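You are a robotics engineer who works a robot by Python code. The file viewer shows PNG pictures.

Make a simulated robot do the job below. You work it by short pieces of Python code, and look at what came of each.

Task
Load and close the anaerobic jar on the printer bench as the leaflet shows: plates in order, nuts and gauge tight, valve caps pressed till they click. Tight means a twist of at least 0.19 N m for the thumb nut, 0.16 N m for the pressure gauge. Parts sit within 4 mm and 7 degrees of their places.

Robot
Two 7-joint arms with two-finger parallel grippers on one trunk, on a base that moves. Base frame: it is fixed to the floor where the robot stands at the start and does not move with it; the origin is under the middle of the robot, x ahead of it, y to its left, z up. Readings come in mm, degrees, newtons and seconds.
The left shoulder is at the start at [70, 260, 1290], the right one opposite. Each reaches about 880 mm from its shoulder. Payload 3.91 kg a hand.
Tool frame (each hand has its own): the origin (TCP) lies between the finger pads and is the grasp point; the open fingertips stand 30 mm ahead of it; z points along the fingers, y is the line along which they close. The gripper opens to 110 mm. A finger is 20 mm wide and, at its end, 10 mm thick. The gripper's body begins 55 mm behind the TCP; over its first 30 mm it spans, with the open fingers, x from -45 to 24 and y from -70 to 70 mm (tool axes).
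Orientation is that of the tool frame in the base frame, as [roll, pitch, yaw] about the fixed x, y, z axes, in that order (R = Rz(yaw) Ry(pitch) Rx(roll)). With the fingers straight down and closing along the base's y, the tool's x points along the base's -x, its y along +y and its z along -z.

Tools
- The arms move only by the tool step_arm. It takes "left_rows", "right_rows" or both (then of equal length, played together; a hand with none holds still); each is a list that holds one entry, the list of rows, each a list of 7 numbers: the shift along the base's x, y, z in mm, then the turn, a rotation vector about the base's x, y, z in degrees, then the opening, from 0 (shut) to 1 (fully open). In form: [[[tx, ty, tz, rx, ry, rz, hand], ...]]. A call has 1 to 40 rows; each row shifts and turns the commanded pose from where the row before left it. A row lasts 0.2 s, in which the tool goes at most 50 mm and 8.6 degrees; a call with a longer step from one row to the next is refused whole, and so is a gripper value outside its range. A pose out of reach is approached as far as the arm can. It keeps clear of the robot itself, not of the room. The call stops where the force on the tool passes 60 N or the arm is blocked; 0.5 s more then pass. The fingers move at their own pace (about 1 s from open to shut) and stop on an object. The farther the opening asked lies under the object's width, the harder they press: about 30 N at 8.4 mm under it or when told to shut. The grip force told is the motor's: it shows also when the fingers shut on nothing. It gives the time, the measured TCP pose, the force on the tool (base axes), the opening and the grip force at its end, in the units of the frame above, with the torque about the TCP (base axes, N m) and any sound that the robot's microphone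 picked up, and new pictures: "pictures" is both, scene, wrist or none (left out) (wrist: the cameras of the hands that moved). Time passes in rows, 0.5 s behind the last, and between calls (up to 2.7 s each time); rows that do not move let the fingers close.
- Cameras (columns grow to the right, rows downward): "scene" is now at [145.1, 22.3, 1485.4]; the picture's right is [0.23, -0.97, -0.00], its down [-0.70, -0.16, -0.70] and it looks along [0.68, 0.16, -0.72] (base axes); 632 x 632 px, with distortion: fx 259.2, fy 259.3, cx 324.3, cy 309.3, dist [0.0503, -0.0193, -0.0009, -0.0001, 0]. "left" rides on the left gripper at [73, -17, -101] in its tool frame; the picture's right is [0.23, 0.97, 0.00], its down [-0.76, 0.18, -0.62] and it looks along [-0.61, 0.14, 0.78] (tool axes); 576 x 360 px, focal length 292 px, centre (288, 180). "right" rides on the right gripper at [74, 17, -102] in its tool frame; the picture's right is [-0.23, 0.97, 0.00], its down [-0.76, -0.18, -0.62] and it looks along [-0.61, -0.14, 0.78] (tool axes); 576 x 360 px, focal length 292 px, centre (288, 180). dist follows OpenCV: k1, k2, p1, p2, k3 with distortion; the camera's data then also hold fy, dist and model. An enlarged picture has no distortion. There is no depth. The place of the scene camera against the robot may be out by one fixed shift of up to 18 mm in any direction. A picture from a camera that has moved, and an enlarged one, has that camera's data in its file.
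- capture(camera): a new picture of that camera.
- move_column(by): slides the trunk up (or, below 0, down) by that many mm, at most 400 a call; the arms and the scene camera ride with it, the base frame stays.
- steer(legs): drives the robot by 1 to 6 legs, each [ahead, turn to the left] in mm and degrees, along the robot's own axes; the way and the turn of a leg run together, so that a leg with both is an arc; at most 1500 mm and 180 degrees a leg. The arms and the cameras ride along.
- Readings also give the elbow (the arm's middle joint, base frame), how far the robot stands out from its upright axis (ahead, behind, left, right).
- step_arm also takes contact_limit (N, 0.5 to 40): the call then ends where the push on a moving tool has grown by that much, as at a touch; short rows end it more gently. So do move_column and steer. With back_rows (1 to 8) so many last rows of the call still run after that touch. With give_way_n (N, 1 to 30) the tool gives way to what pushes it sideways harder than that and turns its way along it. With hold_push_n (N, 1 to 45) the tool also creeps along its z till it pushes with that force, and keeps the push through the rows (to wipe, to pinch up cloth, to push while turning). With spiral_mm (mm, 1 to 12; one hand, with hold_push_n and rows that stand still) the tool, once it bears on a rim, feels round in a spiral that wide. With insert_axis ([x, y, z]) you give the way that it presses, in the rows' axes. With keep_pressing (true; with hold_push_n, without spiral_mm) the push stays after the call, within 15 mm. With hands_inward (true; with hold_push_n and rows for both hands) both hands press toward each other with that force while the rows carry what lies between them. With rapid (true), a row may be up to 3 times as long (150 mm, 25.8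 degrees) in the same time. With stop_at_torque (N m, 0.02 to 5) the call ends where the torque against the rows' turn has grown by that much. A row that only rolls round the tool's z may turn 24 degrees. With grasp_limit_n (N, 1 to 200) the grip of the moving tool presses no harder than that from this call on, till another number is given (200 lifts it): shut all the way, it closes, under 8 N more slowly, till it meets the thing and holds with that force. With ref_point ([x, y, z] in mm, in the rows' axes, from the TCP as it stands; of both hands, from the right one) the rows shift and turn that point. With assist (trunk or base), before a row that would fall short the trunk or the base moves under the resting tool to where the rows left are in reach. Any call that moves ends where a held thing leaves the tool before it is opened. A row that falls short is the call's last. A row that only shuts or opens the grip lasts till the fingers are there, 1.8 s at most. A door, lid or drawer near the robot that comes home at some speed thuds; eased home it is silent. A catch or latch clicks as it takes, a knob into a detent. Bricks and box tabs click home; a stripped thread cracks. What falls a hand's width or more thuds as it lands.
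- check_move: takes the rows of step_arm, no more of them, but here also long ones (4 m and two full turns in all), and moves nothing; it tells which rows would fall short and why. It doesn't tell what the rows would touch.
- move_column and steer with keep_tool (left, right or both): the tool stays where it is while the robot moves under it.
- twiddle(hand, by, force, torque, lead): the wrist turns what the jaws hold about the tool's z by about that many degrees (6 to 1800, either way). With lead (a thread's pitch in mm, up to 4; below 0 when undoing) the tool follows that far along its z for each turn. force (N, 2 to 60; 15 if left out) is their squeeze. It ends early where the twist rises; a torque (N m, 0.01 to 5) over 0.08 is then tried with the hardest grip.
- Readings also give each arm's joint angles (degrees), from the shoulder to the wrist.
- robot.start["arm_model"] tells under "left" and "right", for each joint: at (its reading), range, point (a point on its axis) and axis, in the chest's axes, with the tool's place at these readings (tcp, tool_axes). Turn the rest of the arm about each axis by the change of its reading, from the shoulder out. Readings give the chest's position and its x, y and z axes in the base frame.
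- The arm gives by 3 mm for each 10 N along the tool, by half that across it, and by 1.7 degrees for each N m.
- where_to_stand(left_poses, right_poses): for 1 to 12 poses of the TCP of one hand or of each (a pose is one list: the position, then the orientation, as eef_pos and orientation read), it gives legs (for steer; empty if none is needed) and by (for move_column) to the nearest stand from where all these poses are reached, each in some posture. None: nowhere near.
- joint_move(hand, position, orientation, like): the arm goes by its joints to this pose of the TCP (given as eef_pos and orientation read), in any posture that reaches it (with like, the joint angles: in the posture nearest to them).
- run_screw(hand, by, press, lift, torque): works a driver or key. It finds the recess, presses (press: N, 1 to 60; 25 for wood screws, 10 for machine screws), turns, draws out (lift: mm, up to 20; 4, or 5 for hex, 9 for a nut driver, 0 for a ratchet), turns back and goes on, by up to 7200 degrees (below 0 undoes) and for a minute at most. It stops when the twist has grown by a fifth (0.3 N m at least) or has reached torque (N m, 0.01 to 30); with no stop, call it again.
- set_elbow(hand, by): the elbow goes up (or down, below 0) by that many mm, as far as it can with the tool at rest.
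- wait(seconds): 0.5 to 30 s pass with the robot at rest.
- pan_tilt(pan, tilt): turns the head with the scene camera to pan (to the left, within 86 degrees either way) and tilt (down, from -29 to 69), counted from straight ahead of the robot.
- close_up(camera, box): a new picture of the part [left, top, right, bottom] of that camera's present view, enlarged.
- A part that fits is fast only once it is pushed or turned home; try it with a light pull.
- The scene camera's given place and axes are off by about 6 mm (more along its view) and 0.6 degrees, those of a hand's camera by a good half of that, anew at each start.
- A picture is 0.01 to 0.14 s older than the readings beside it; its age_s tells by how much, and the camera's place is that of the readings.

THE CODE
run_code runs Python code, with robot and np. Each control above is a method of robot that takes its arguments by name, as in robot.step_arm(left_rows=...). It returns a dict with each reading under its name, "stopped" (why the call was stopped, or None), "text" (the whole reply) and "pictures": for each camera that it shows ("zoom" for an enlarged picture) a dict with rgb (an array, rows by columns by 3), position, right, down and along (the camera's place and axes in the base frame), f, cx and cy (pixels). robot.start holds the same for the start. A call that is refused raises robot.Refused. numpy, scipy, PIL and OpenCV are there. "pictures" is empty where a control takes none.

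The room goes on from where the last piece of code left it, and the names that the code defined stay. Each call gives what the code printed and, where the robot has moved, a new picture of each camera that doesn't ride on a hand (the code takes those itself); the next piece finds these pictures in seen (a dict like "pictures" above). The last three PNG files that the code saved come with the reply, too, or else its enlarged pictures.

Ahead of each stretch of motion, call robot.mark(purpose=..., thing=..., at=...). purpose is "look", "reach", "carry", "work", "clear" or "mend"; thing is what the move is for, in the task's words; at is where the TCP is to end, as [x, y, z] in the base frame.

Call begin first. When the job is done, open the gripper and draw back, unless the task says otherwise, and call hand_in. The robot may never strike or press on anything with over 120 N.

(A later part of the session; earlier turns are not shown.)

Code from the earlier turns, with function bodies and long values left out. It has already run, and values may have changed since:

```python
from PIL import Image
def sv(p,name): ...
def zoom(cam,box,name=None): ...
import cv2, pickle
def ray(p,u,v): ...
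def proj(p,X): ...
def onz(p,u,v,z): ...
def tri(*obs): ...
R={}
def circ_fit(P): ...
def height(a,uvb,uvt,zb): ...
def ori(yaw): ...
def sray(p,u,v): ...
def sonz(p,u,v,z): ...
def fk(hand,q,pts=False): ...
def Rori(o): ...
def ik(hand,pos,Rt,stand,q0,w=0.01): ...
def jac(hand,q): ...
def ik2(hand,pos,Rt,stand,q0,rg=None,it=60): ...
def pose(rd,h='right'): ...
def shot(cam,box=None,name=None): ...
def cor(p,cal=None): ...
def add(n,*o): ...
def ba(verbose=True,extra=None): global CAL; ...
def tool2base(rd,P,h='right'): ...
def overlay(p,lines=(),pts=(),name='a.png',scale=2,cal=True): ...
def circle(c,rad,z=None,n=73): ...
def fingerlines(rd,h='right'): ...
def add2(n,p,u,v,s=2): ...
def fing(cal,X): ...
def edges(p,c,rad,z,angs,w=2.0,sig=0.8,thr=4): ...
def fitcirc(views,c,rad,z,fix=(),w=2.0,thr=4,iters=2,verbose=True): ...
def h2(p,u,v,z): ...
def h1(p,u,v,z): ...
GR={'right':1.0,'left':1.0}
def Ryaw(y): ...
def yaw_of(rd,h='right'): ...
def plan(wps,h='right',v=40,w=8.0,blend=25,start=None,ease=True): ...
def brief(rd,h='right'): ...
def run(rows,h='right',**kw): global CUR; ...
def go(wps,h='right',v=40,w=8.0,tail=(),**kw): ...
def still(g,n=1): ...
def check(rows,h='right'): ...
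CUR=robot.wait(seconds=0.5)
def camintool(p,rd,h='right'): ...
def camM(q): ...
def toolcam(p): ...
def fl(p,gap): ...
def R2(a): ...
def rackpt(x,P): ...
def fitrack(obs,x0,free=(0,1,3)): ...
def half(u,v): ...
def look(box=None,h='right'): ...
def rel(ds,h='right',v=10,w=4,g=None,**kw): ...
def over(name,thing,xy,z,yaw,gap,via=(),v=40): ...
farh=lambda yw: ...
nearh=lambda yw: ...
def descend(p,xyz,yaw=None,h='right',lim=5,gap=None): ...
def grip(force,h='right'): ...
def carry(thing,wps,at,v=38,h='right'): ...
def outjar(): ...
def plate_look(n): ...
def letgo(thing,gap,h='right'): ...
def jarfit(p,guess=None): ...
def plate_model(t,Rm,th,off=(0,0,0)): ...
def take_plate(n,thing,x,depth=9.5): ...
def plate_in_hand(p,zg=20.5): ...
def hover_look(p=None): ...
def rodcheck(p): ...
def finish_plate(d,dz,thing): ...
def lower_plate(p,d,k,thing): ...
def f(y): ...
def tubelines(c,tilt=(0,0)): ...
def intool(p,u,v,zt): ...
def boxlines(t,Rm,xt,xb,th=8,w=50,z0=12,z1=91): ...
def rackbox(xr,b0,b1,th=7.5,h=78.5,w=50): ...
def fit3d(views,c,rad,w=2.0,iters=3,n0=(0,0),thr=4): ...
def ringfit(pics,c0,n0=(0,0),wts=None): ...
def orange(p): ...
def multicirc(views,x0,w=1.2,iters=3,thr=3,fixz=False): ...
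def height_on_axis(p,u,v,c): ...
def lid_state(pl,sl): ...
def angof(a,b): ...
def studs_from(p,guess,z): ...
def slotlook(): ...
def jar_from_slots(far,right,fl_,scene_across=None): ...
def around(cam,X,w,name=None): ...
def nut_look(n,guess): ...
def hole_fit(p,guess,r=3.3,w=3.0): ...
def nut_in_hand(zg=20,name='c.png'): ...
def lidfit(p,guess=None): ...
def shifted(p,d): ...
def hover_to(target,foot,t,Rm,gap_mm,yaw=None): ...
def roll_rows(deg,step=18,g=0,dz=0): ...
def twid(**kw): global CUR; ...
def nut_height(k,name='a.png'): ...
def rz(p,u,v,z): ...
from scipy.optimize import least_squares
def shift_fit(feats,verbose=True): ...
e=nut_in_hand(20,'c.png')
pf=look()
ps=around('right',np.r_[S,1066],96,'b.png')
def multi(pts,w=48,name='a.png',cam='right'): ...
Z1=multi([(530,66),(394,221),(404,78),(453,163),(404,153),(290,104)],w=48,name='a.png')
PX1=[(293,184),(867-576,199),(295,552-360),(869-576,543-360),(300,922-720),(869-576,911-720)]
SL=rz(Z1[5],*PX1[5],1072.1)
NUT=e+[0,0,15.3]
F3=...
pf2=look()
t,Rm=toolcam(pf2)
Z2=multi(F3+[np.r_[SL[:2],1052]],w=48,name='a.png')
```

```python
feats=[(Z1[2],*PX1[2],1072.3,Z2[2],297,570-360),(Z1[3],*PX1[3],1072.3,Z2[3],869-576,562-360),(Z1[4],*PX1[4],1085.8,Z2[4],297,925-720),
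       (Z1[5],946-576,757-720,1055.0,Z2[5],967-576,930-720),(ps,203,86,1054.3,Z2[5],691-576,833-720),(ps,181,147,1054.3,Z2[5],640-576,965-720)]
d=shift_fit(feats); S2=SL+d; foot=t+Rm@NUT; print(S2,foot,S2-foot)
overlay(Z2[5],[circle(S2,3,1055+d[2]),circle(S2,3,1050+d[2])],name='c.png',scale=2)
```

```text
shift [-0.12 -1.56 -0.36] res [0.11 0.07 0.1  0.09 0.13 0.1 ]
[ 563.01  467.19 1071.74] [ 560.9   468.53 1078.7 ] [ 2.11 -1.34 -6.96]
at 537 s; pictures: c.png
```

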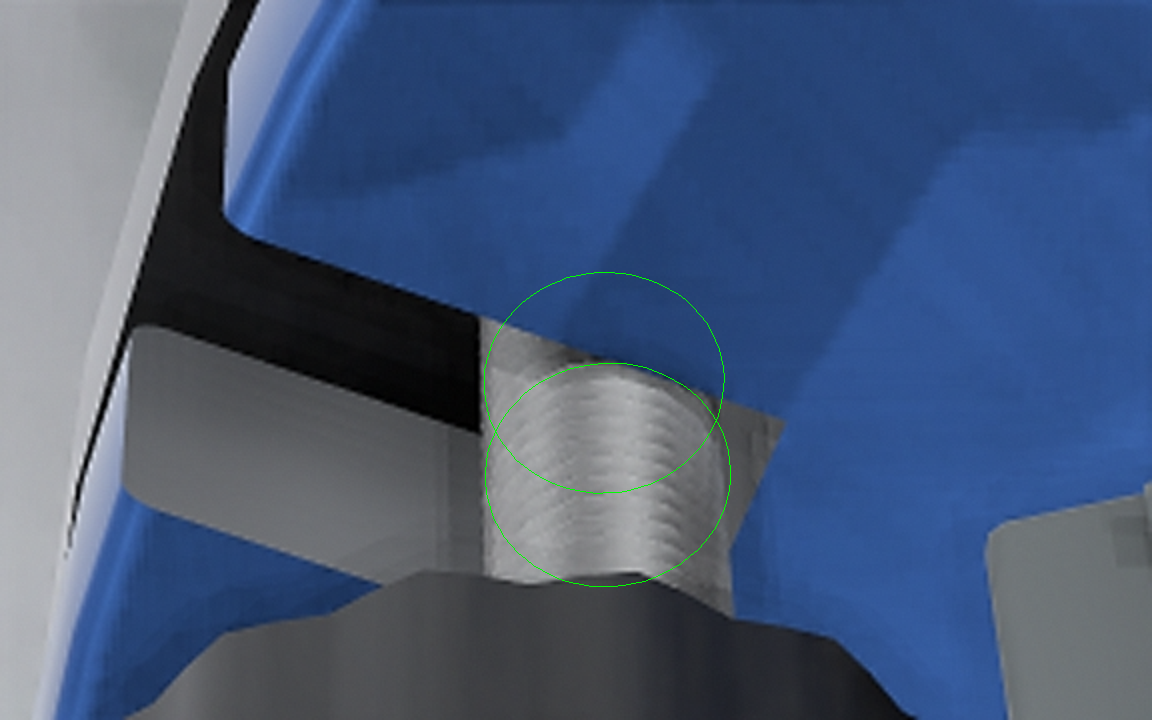

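```python
robot.mark(purpose='carry',thing='thumb nut',at=[562.8,469,1095])
rows=[[2.25,-1.0,-1,0,0,0,0],[0,0,-1.5,0,0,0,0],[0,0,-1.5,0,0,0,0]]+[[0,0,-2,0,0,0,0]]*7
run(rows,contact_limit=3)
pf3=look(); e3=nut_in_hand(20,'b.png')
```

```text
t=539.0 right: pos [562.7, 470.5, 1105.4] ori [-179.9, 0.1, 80.0] F [0.5, -0.4, -0.3] T [0.01, -0.02, 0.0] gap 22.6 gf 17.6 q [102.0, -20.1, -116.8, 72.2, -63.5, 20.1, -46.6] stopped: stopped in row 8 (right hand): the force on the tool changed by as much as was asked; the commanded pose now lies on the row's line, as far along as the tool got
   > right joints allow a turn about the tool's z of: [230.0, -130.0]
   > stops so far: 1, the hardest at 65 N
   > stopped in row 8 (right hand): the force on the tool changed by as much as was asked; the commanded pose now lies on the row's line, as far along as the tool got
toolcam [ 563.39  470.16 1103.96] [179.98   0.15  79.87] gap 22.6
circle [ 563.11  468.61    3.3  1083.96] n [60] med 0.06
nut in tool [-1.01  0.09 19.22]
at 539 s; pictures: scene, b.png
```

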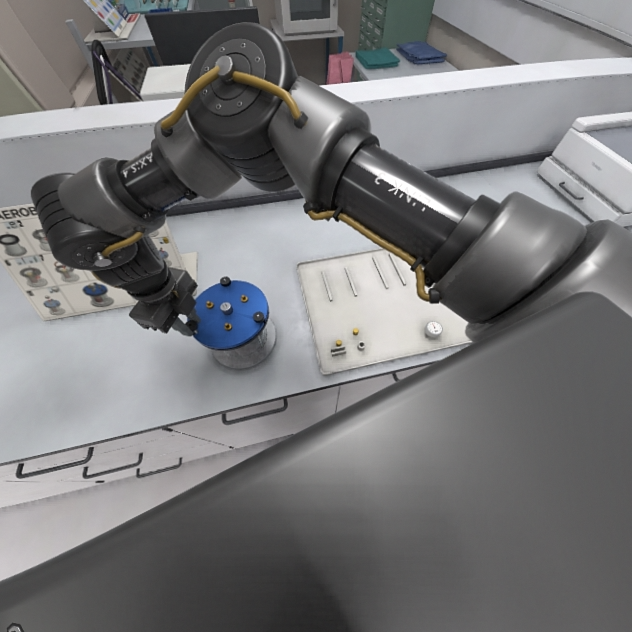

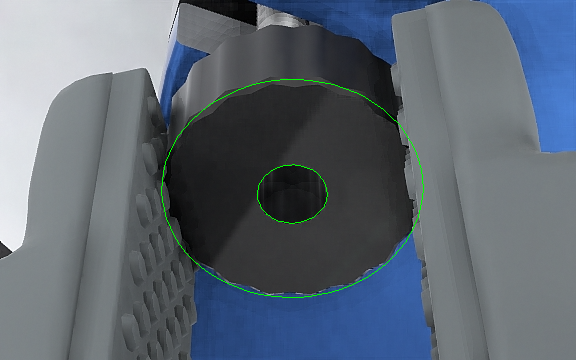

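```python
robot.mark(purpose='work',thing='thumb nut',at=[562.8,469,1089])
run(roll_rows(154,step=14),hold_push_n=4)
pf3=look(); sv(pf3,'a.png'); p2=around('right',np.r_[563,469,1072],128,'b.png')
```

```text
t=541.7 right: pos [560.4, 469.9, 1092.1] ori [179.6, -0.1, -74.2] F [-1.8, -1.8, 6.4] T [-0.01, 0.04, 0.04] gap 22.6 gf 17.5 q [87.8, -17.9, -95.3, 63.0, -85.0, 0.6, 94.4] stopped: None
   > right joints allow a turn about the tool's z of: [70.0, -280.0]
   > stops so far: 1, the hardest at 65 N
toolcam [ 561.92  469.87 1092.68] [179.45  -0.1  -74.26] gap 22.6
at 542 s; pictures: scene, a.png, b.png
```

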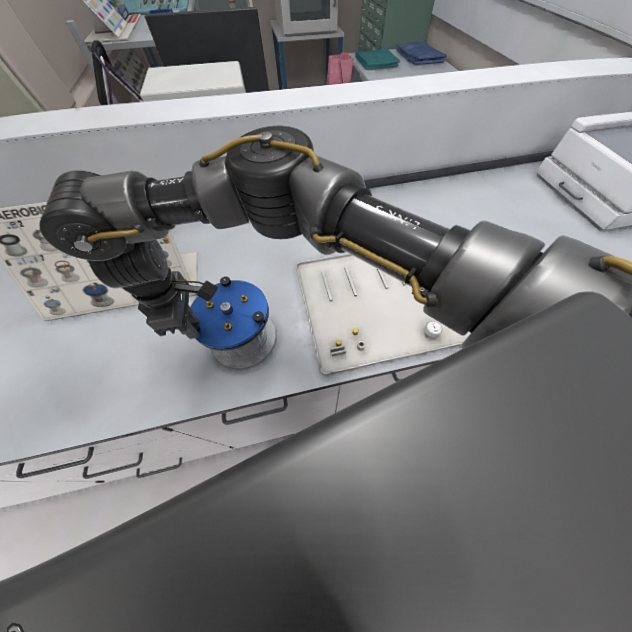

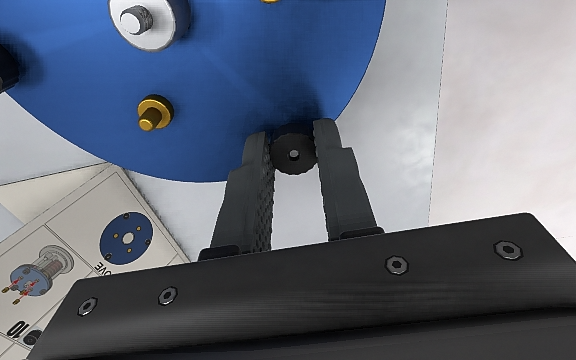

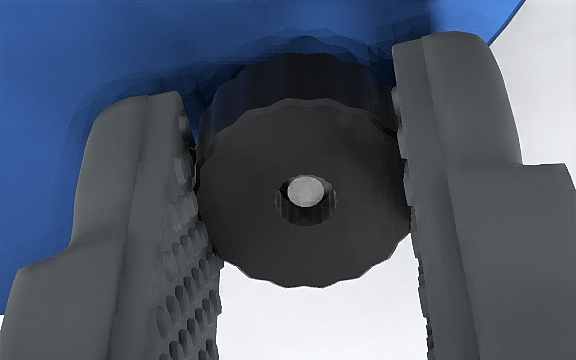

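```python
twid(by=1800,force=15,torque=0.26,lead=0.8)
if CUR['stopped'] is None and CUR['right_eef_pos'][2]>1087.5:
    twid(by=900,force=15,torque=0.26,lead=0.8)
pf3=look(); sv(pf3,'a.png'); p2=around('right',np.r_[563,469,1068],128,'b.png'); p3=around('scene',np.r_[620,410,1060],130,'c.png')
```

```text
t=607.4 right: pos [560.8, 470.9, 1090.4] ori [179.0, -0.3, -124.7] F [-0.4, 0.3, -0.3] T [0.01, 0.01, -0.02] gap 35.5 gf 0.2 q [87.3, -17.3, -94.7, 63.8, -84.7, 0.2, 145.0] stopped: None
   > stops so far: 1, the hardest at 65 N
   > fingers rolled: 1130.0
   > strokes: 7
t=651.1 right: pos [563.0, 470.4, 1087.7] ori [-179.8, 0.7, 25.5] F [0.1, 0.9, -0.4] T [0.0, 0.02, -0.01] gap 36.5 gf 0.0 q [97.7, -19.6, -113.7, 69.6, -67.3, 16.4, 4.5] stopped: the twist at the wrist rose to the torque asked for
   > stops so far: 1, the hardest at 65 N
   > fingers rolled: 384.0
   > strokes: 5
   > stopped: the twist at the wrist rose to the torque asked for
toolcam [ 562.83  469.16 1087.71] [-179.97    0.86   25.35] gap 36.5
at 651 s; pictures: scene, a.png, b.png, c.png
```

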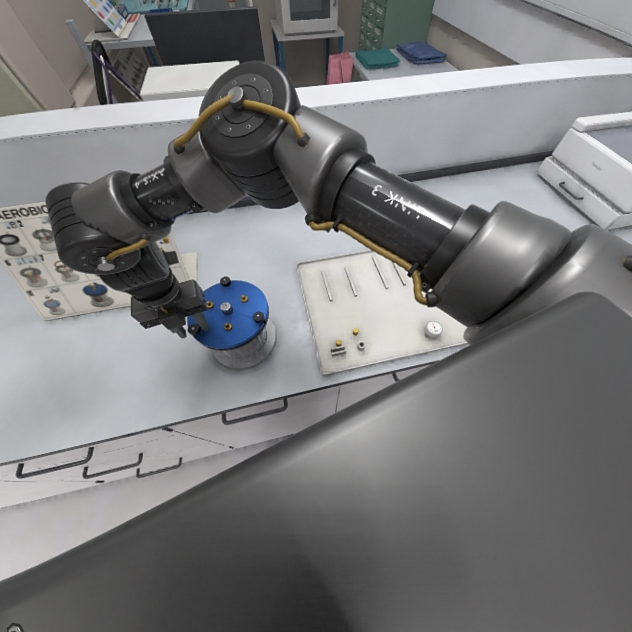

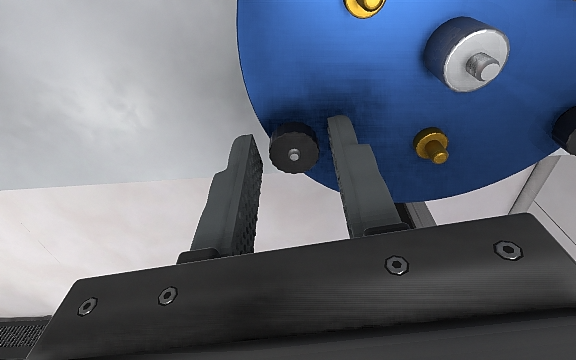

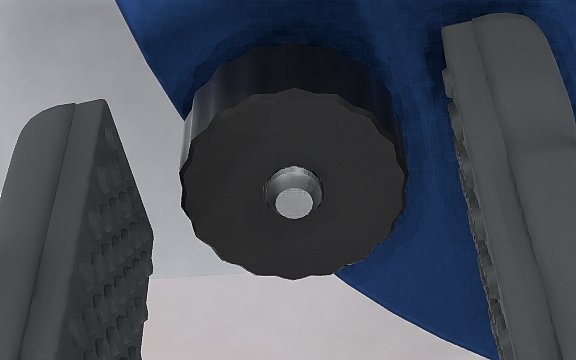

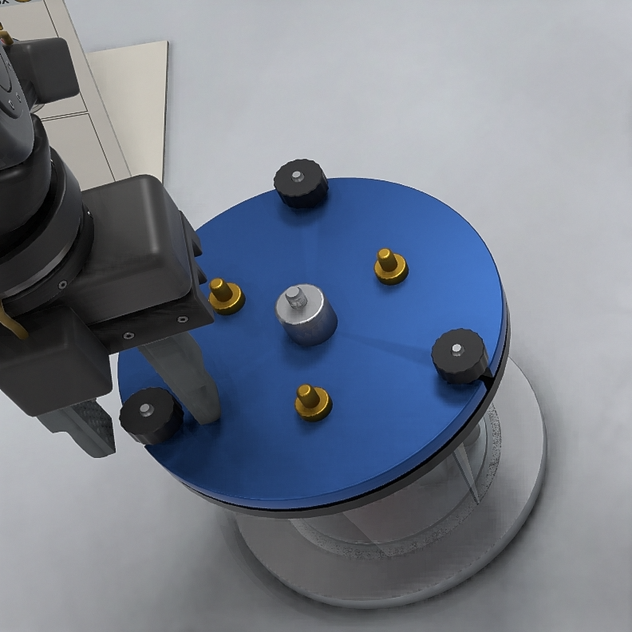

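```python
pc=around('scene',np.r_[635,120,910],60,'a.png'); pc3=around('scene',np.r_[700,-190,910],80,'b.png')
sv(R['caps1'],'c.png')
```

```text
at 651 s; pictures: a.png, b.png, c.png
```

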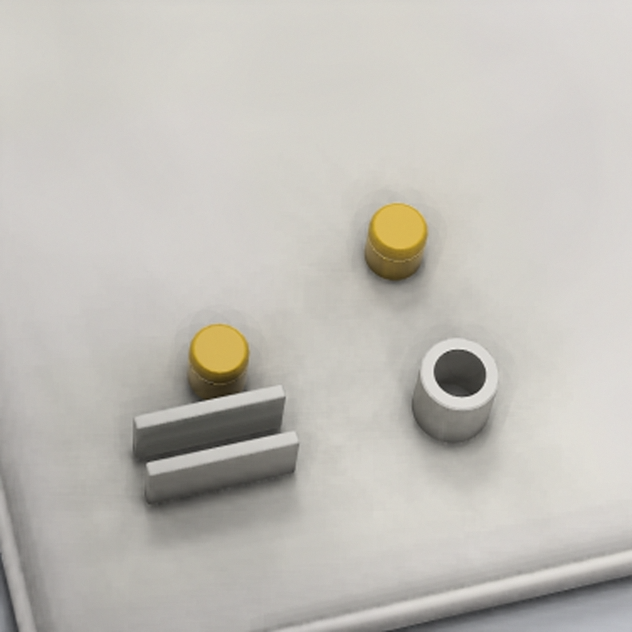

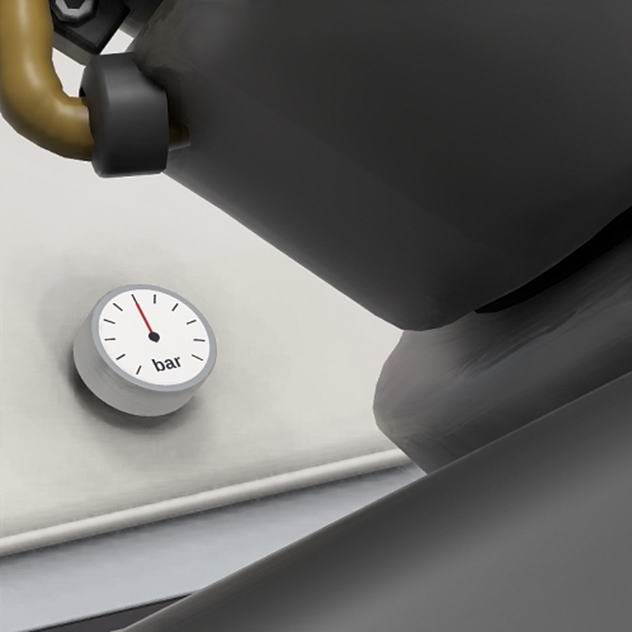

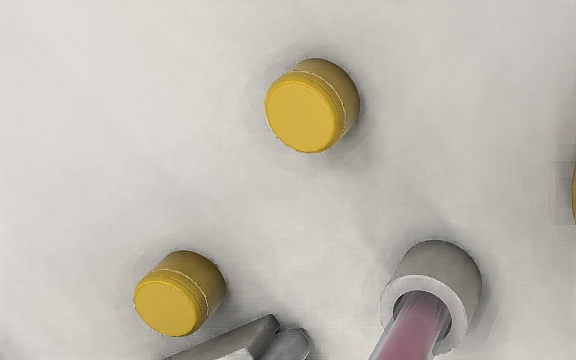

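```python
ok=over('cap1','valve cap',(659.6,99.6),980,375,36,via=[([563,469.5,1135],None,38),([585,390,1140],383,38),([645,170,1060],377,36)],v=42)
p=look(); sv(p,'b.png'); pz=around('right',np.r_[659.6,99.6,912],96,'a.png'); pz2=around('right',np.r_[615,150,912],128,'c.png')
```

```text
t=654.2 right: pos [658.0, 99.6, 980.4] ori [-179.7, 0.0, 15.3] F [0.3, 0.2, 0.1] T [0.01, -0.05, -0.03] gap 36.5 gf 0.0 q [88.8, 36.3, -125.7, 121.5, -57.8, -18.9, 3.8] stopped: None
   > right joints allow a turn about the tool's z of: [170.0, -180.0]
   > stops so far: 1, the hardest at 65 N
toolcam [659.79  97.97 981.69] [-179.77    0.05   15.22] gap 36.5
at 654 s; pictures: scene, b.png, a.png, c.png
```

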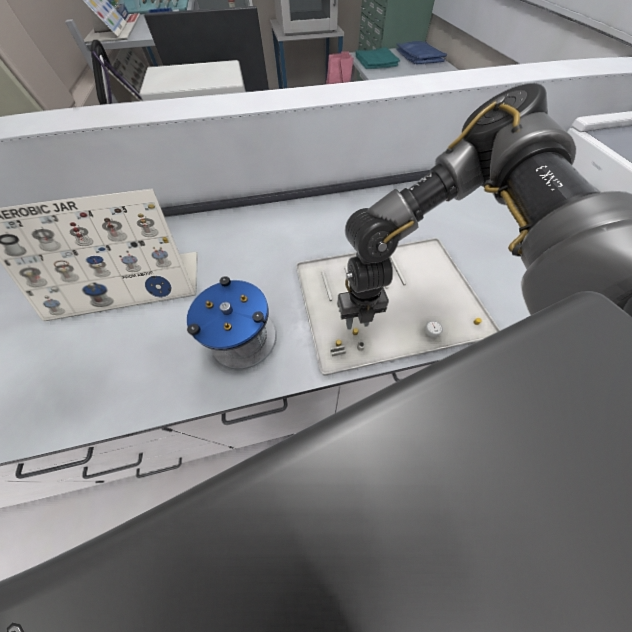

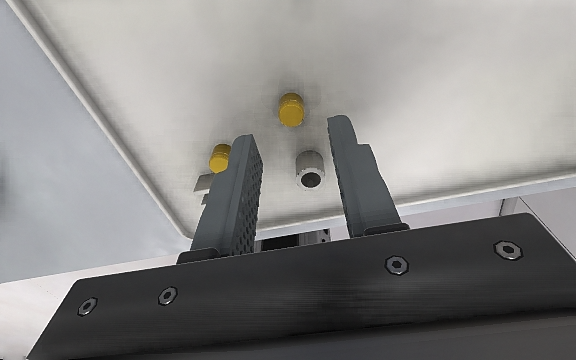

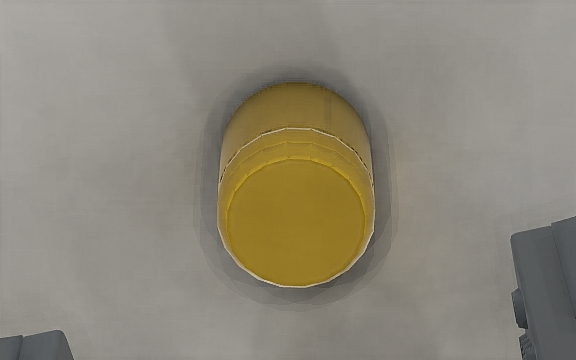

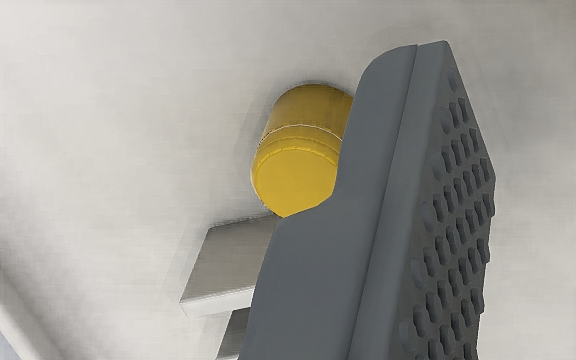

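```python
R['cap1']=pz
t,Rm=toolcam(pz); yw=np.degrees(np.arctan2(Rm[1,0],Rm[0,0]))
xb=fitcirc([(pz,np.arange(yw-75,yw+75,3))],np.r_[659,99.6,903.3],8,903.3,fix=('z',),w=2,iters=4,thr=1.0)
print(rz(pz,297,82,903.3),rz(pz,221,160,903.3),rz(pz,372,158,903.3))
print(height_on_axis(pz,296,222,xb))
for z in (918,920,922): print(z,rz(pz,296,222,z),np.linalg.norm(rz(pz,227,222,z)-rz(pz,365,222,z)),np.linalg.norm(rz(pz,218,205,z)-rz(pz,375,205,z)))
zt=height_on_axis(pz,296,222,xb)[2]
overlay(pz,[circle(xb,xb[2],903.3),circle(xb,xb[2]-1,zt),circle(xb,xb[2],zt-1.2)],name='a.png',scale=2)
```

```text
circle [658.75  99.02   7.93 903.3 ] n [50] med 0.02
[666.59  99.17 903.3 ] [657.63 107.   903.3 ] [658.46  90.78 903.3 ]
[658.75  98.95 919.74]
918 [657.9   98.92 918.  ] 13.944898440060447 15.760856224265344
920 [658.88  98.95 920.  ] 13.773270571777676 15.56687832132769
922 [659.86  98.99 922.  ] 13.60164270349492 15.372900418390024
at 654 s; pictures: a.png
```

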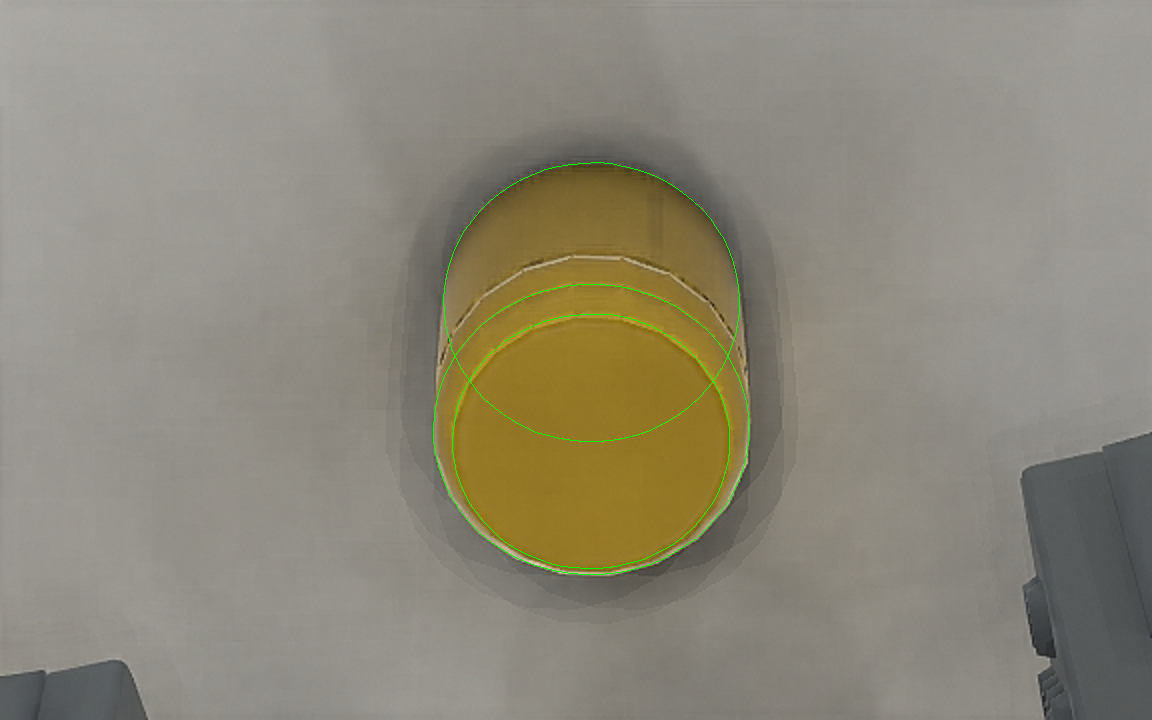

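```python
def cap_in_hand(name='b.png',zg=17.5):
    t,Rm=toolcam(shot('right')); yw=np.degrees(np.arctan2(Rm[1,0],Rm[0,0])); g=t+Rm@[0,0,zg]
    p=around('right',t+Rm@[0,0,zg+6],80)
    img=p['rgb'].astype(float); m=((img[...,0]-img[...,2])>45).astype(np.uint8)
    n,lab,st,cen=cv2.connectedComponentsWithStats(m); u,v=proj(cor(p),g)[0]
    k=lab[int(v),int(u)]; mm=(lab==k).astype(np.uint8); mm=cv2.morphologyEx(mm,cv2.MORPH_CLOSE,np.ones((7,7),np.uint8))
    ys,xs=np.nonzero(mm); print('yellow box',xs.min(),xs.max(),ys.min(),ys.max())
    return p,t,Rm,yw,mm
robot.mark(purpose='reach',thing='valve cap',at=[658.8,99.0,937.5])
descend(pz,[xb[0],xb[1],938.0],375,gap=30)
p=look(); t,Rm=toolcam(p)
pz=around('right',np.r_[xb[:2],912],80)
xb2=fitcirc([(pz,np.arange(yw-75,yw+75,3))],np.r_[xb[:2],903.3],7.93,903.3,fix=('z','r'),w=2.5,iters=4,thr=1.0)
xb2=fitcirc([(pz,np.arange(yw-75,yw+75,3))],xb2,7.93,903.3,fix=('z',),w=1,iters=3,thr=1.0)
overlay(pz,[circle(xb2,xb2[2],903.3),circle(xb2,6.9,919.7),circle(xb2,xb2[2],918.5)],name='a.png',scale=2)
print(Rm.T@(np.r_[xb2[:2],903.3]-t), xb2[:2]-t[:2])
```

```text
t=656.6 right: pos [657.8, 102.7, 936.0] ori [-180.0, -0.1, 15.0] F [-0.3, 0.4, -1.0] T [0.02, 0.02, 0.0] gap 30.4 gf 0.1 q [82.4, 34.5, -126.1, 115.3, -54.7, -22.0, -0.1] stopped: None
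   > right joints allow a turn about the tool's z of: [170.0, -170.0]
   > stops so far: 1, the hardest at 65 N
toolcam [658.84 101.81 936.23] [179.87  -0.07  14.92] gap 30.4
circle [659.11  99.03   7.93 903.3 ] n [50] med 0.0
circle [659.12  99.03   7.92 903.3 ] n [50] med 0.0
[-0.5   2.68 32.94] [ 0.27 -2.78]
at 657 s; pictures: scene, a.png
```

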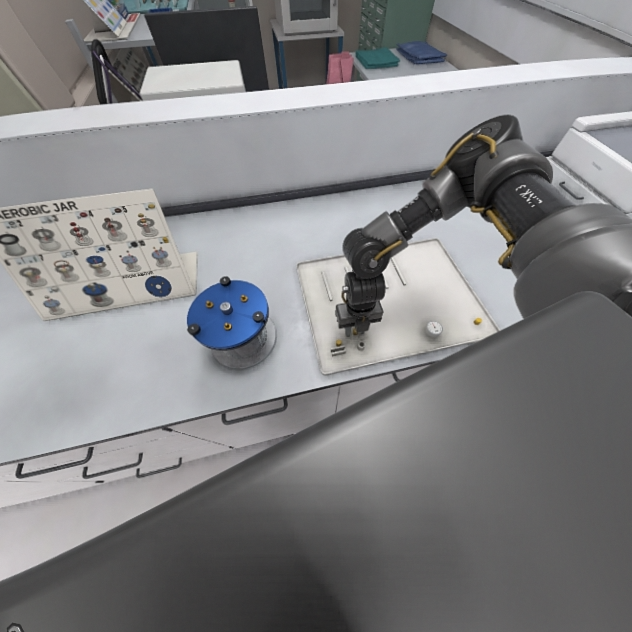

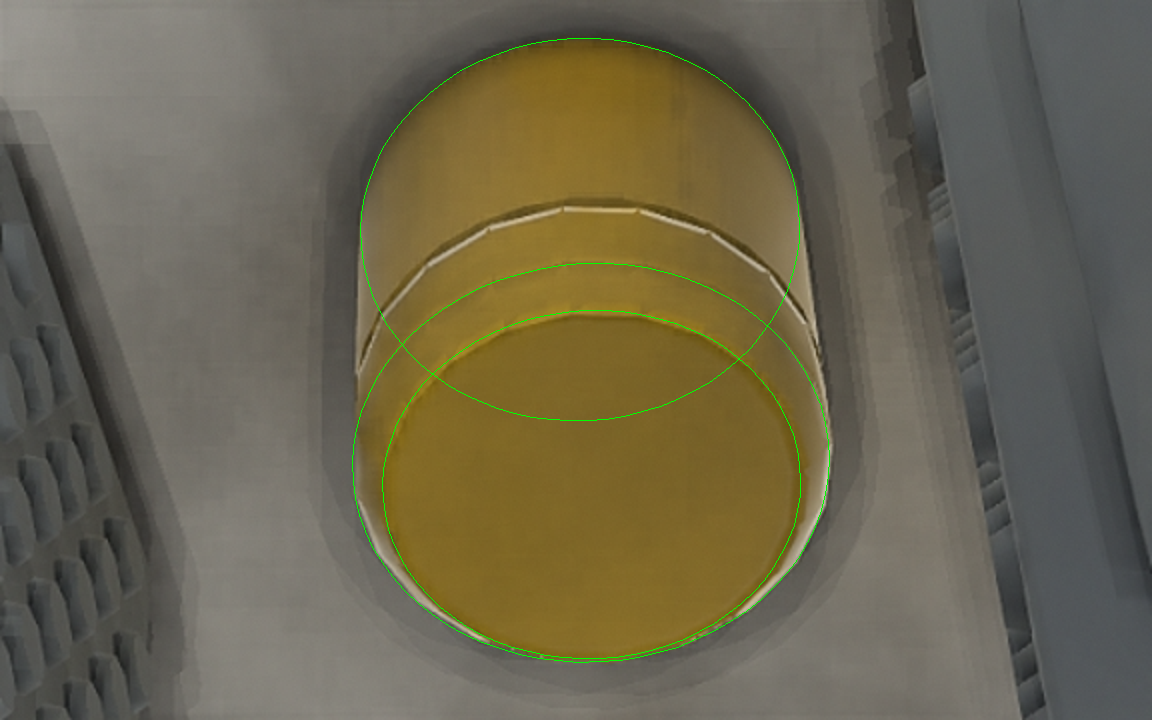

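```python
g=GR['right']
run([[0.3,-2.8,1.2,0,0,0,g],[0,0,0,0,0,0,g],[0,0,0,0,0,0,0],[0,0,0,0,0,0,0]],grasp_limit_n=30)
def cap_foot(g=None,name='a.png',w=2.0):
    """foot of the held cap in the tool frame; g: guess in tool frame (its z is kept)"""
    t,Rm=toolcam(shot('right')); yw=np.degrees(np.arctan2(Rm[1,0],Rm[0,0]))
    G=t+Rm@np.array(g,float); p=around('right',G+[0,0,9],80); t,Rm=toolcam(p)
    x=fitcirc([(p,np.arange(yw-55,yw+55,3))],G,7.92,G[2],fix=('z','r'),w=w,iters=4,thr=1.0,verbose=False)
    x=fitcirc([(p,np.arange(yw-55,yw+55,3))],x,7.92,G[2],fix=('z','r'),w=0.8,iters=2,thr=1.0)
    F=x[[0,1,3]]; T=F-Rm[:,2]*16.4
    overlay(p,[circle(F,7.92,F[2]),circle(T,6.9,T[2]),circle(T,7.92,T[2]-1.2)],name=name,scale=2)
    e=Rm.T@(F-t); print('cap foot in tool',e); return e
t,Rm=toolcam(look()); CAP=cap_foot([0,0,t[2]-903.3])
```

```text
t=658.1 right: pos [658.0, 100.4, 938.2] ori [-180.0, -0.1, 15.0] F [0.4, -0.3, 0.0] T [0.02, 0.01, 0.03] gap 15.0 gf 29.9 q [82.7, 35.1, -126.1, 115.7, -54.7, -22.0, -0.3] stopped: None
   > right joints allow a turn about the tool's z of: [170.0, -170.0]
   > stops so far: 1, the hardest at 65 N
toolcam [658.55  98.09 938.37] [-179.98    0.     14.94] gap 15.0
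circle [658.69  98.19   7.92 903.3 ] n [37] med 0.0
cap foot in tool [ 0.16 -0.05 35.07]
at 658 s; pictures: scene, a.png
```

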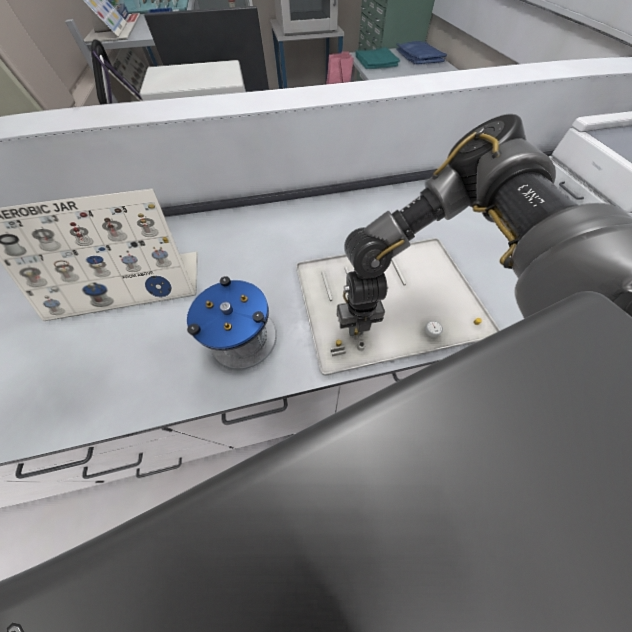

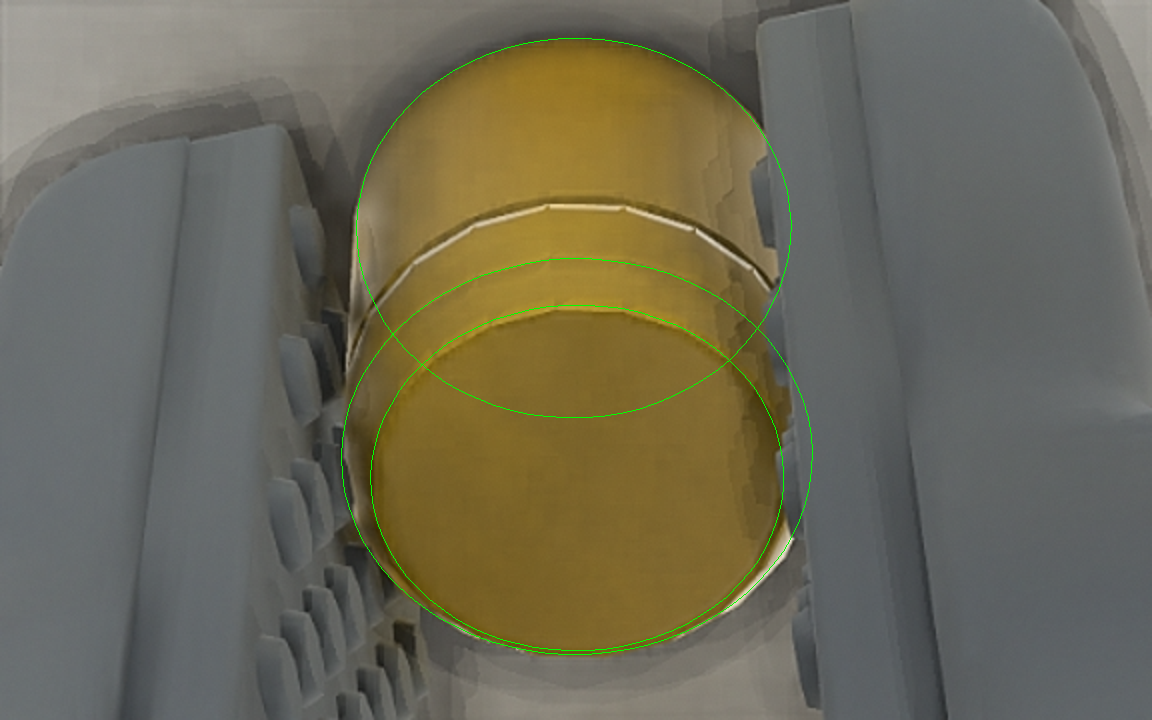

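```python
CAP=np.array([0.4,0.0,34.6])
VAL={'left':np.r_[631.3,457.4,1072.3],'right':np.r_[653.1,382.3,1072.3],'near':np.r_[578.3,400.8,1072.3]}
V=VAL['near']
ok=carry('valve cap',[([658.6,99,990],None,0),([635,200,1120],376,0),([590,360,1155],377,0),([V[0],V[1],1146],377,0)],at=[V[0],V[1],1095],v=42)
pf=look(); sv(pf,'b.png')
Z1=multi([V,VAL['left'],VAL['right'],np.r_[621.3,413.85,1085.8],np.r_[563.1,468.75,1072.1],np.r_[602.7,336.2,1072.1]],w=48,name='a.png')
```

```text
t=661.0 right: pos [577.2, 401.5, 1145.9] ori [-180.0, -0.2, 17.0] F [0.5, -0.4, 0.7] T [-0.02, 0.02, -0.02] gap 15.0 gf 30.7 q [104.9, -7.4, -108.2, 91.7, -69.6, 14.1, 21.4] stopped: None
   > right joints allow a turn about the tool's z of: [150.0, -210.0]
   > stops so far: 1, the hardest at 65 N
toolcam [ 577.78  401.48 1146.27] [179.76  -0.1   16.85] gap 15.0
at 661 s; pictures: scene, b.png, a.png
```

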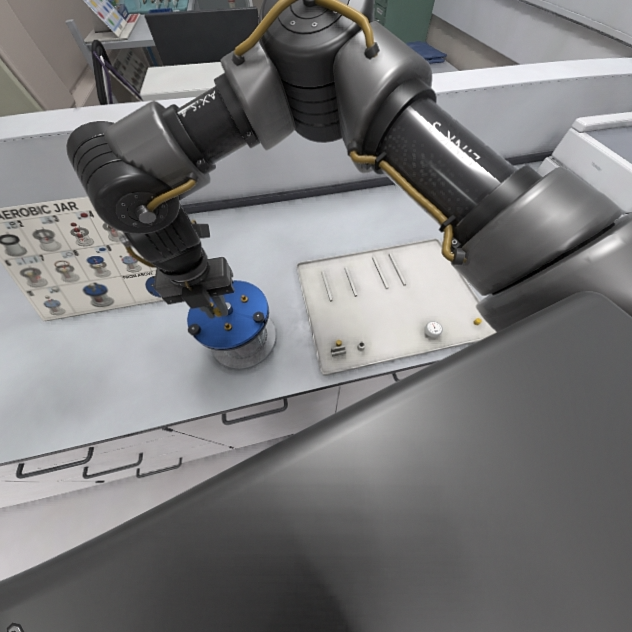

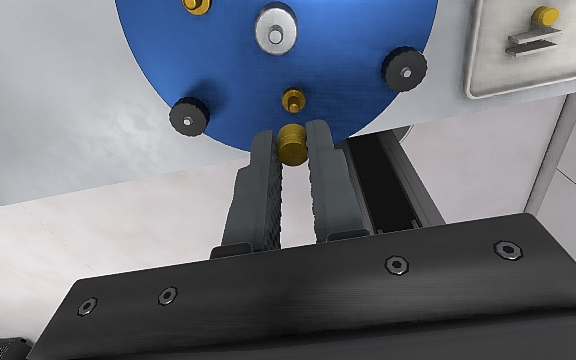

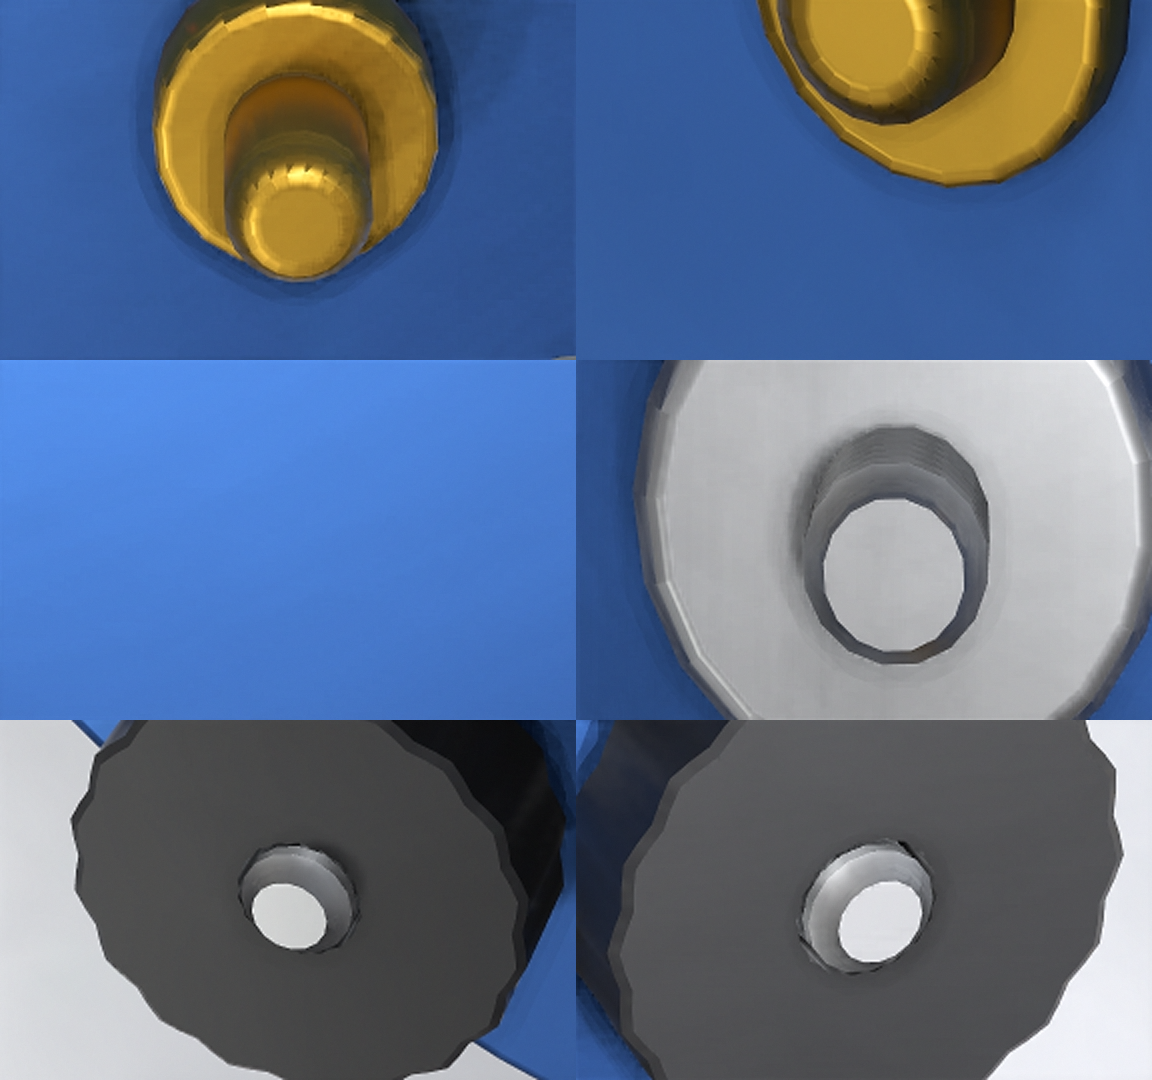

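```python
M={'sf':F3[0],'sr':F3[1],'vl':F3[2],'vr':F3[3],'c':F3[4],'sl':SL.copy()}
def locate(obs,verbose=True):
    """obs: (name,p,u,v). shift d such that M[name]+d lies on the rays"""
    def res(d):
        r=[]
        for n,p,u,v in obs:
            o,dd=ray(cor(p),u,v); dd=dd/np.linalg.norm(dd); w=M[n]+d-o; r+=list(w-(w@dd)*dd)
        return np.array(r)
    s=least_squares(res,np.zeros(3))
    if verbose: print('shift',s.x,'res',np.linalg.norm(s.fun.reshape(-1,3),axis=1))
    return s.x
d=locate([('sl',Z1[4],290,196),('sr',Z1[5],305,202),('c',Z1[3],318,214),('vl',Z1[1],292,35)])
M['vn']=rz(Z1[0],298,228,1072.3+d[2])-d; print(M)
c=(M['vl']+M['vr']+M['vn'])/3; print(c,[np.linalg.norm((M[k]-c)[:2]) for k in('vl','vr','vn')])
# valve stem and collar sizes
Vt=M['vn']+d
print('stem dia',np.linalg.norm(rz(Z1[0],225,205,Vt[2]-3)-rz(Z1[0],372,205,Vt[2]-3)))
zc=height_on_axis(Z1[0],296,135,Vt)[2]; print('collar top',zc,'dia',np.linalg.norm(rz(Z1[0],154,130,zc)-rz(Z1[0],438,125,zc)))
t,Rm=toolcam(pf)
hover_to(Vt,CAP,t,Rm,5.0)
pf2=look(); t,Rm=toolcam(pf2); print('foot',t+Rm@CAP)
Z2=multi([M['c'],M['sl'],M['sr'],M['vl']],w=48,name='a.png'); sv(pf2,'b.png')
```

```text
shift [-0.01 -0.43  1.52] res [0.48 0.17 0.61 0.38]
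{'sf': array([ 698.11,  436.7 , 1072.1 ]), 'sr': array([ 602.69,  336.18, 1072.1 ]), 'vl': array([ 631.24,  457.45, 1072.3 ]), 'vr': array([ 653.08,  382.31, 1072.3 ]), 'c': array([ 620.36,  413.83, 1085.8 ]), 'sl': array([ 563.13,  468.75, 1072.1 ]), 'vn': array([ 576.8 ,  400.76, 1072.3 ])}
[ 620.37  413.51 1072.3 ] [np.float64(45.268026175589604), np.float64(45.20243537505543), np.float64(45.40241194996634)]
stem dia 7.802013854759248
collar top 1061.8973040581325 dia 15.615153132521279
t=663.0 right: pos [575.4, 400.6, 1112.7] ori [-179.7, -0.2, 17.0] F [-0.2, 0.0, 0.1] T [0.01, 0.01, -0.02] gap 15.0 gf 30.1 q [102.0, -7.8, -111.2, 91.5, -66.7, 11.0, 21.6] stopped: None
   > right joints allow a turn about the tool's z of: [150.0, -210.0]
   > stops so far: 1, the hardest at 65 N
toolcam [ 576.26  400.21 1112.83] [-179.92   -0.12   16.86] gap 15.0
foot [ 576.7   400.39 1078.23]
at 663 s; pictures: scene, a.png, b.png
```

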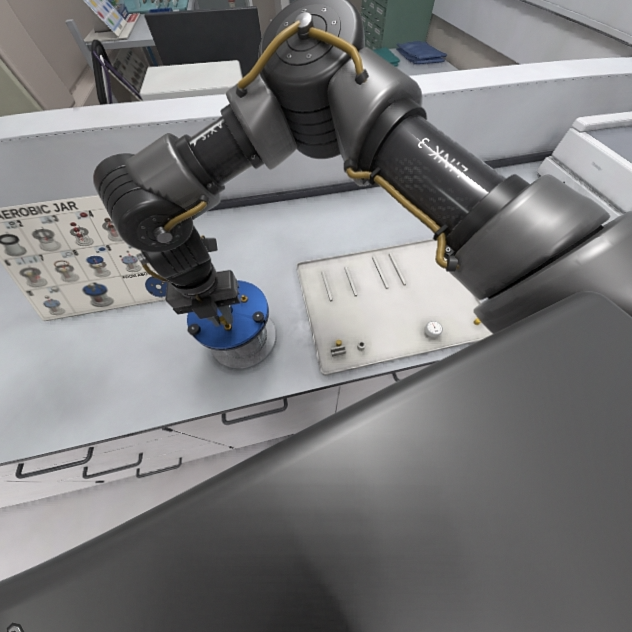

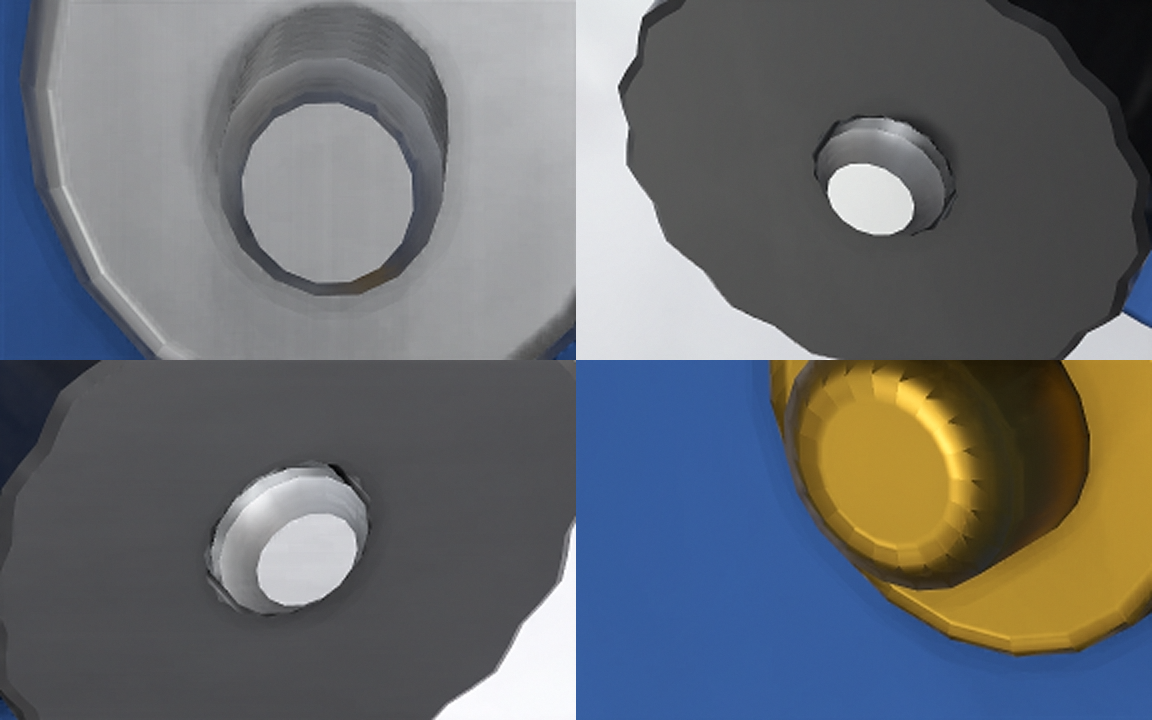

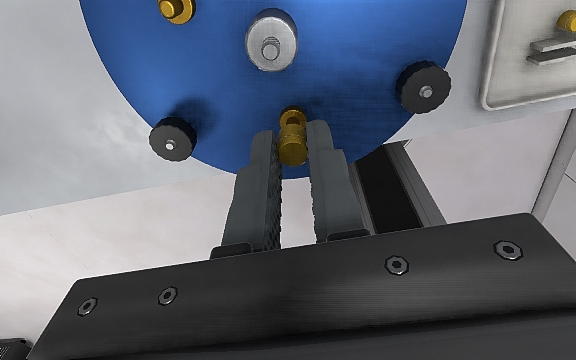

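```python
d2=locate([('sl',Z2[1],871-576,199),('sr',Z2[2],307,560-360),('c',Z2[0],328,192),('vl',Z2[3],883-576,472-360)])
Vt2=M['vn']+d2; foot=t+Rm@CAP; print(Vt2,foot,Vt2-foot)
pv=around('right',Vt2-[0,0,10],64)
overlay(pv,[circle(Vt2,7.8,Vt2[2]-11.9-0.3),circle(Vt2,3.9,Vt2[2]-11.9),circle(foot,7.92,foot[2])],name='c.png',scale=2)
overlay(Z1[0],[circle(Vt,7.8,Vt[2]-11.9-0.3),circle(Vt,3.9,Vt[2]-11.9)],name='b.png',scale=2)
```

```text
shift [-0.18 -0.53  0.61] res [0.36 0.29 0.6  0.13]
[ 576.62  400.23 1072.91] [ 576.7   400.39 1078.23] [-0.08 -0.16 -5.33]
at 663 s; pictures: c.png, b.png
```

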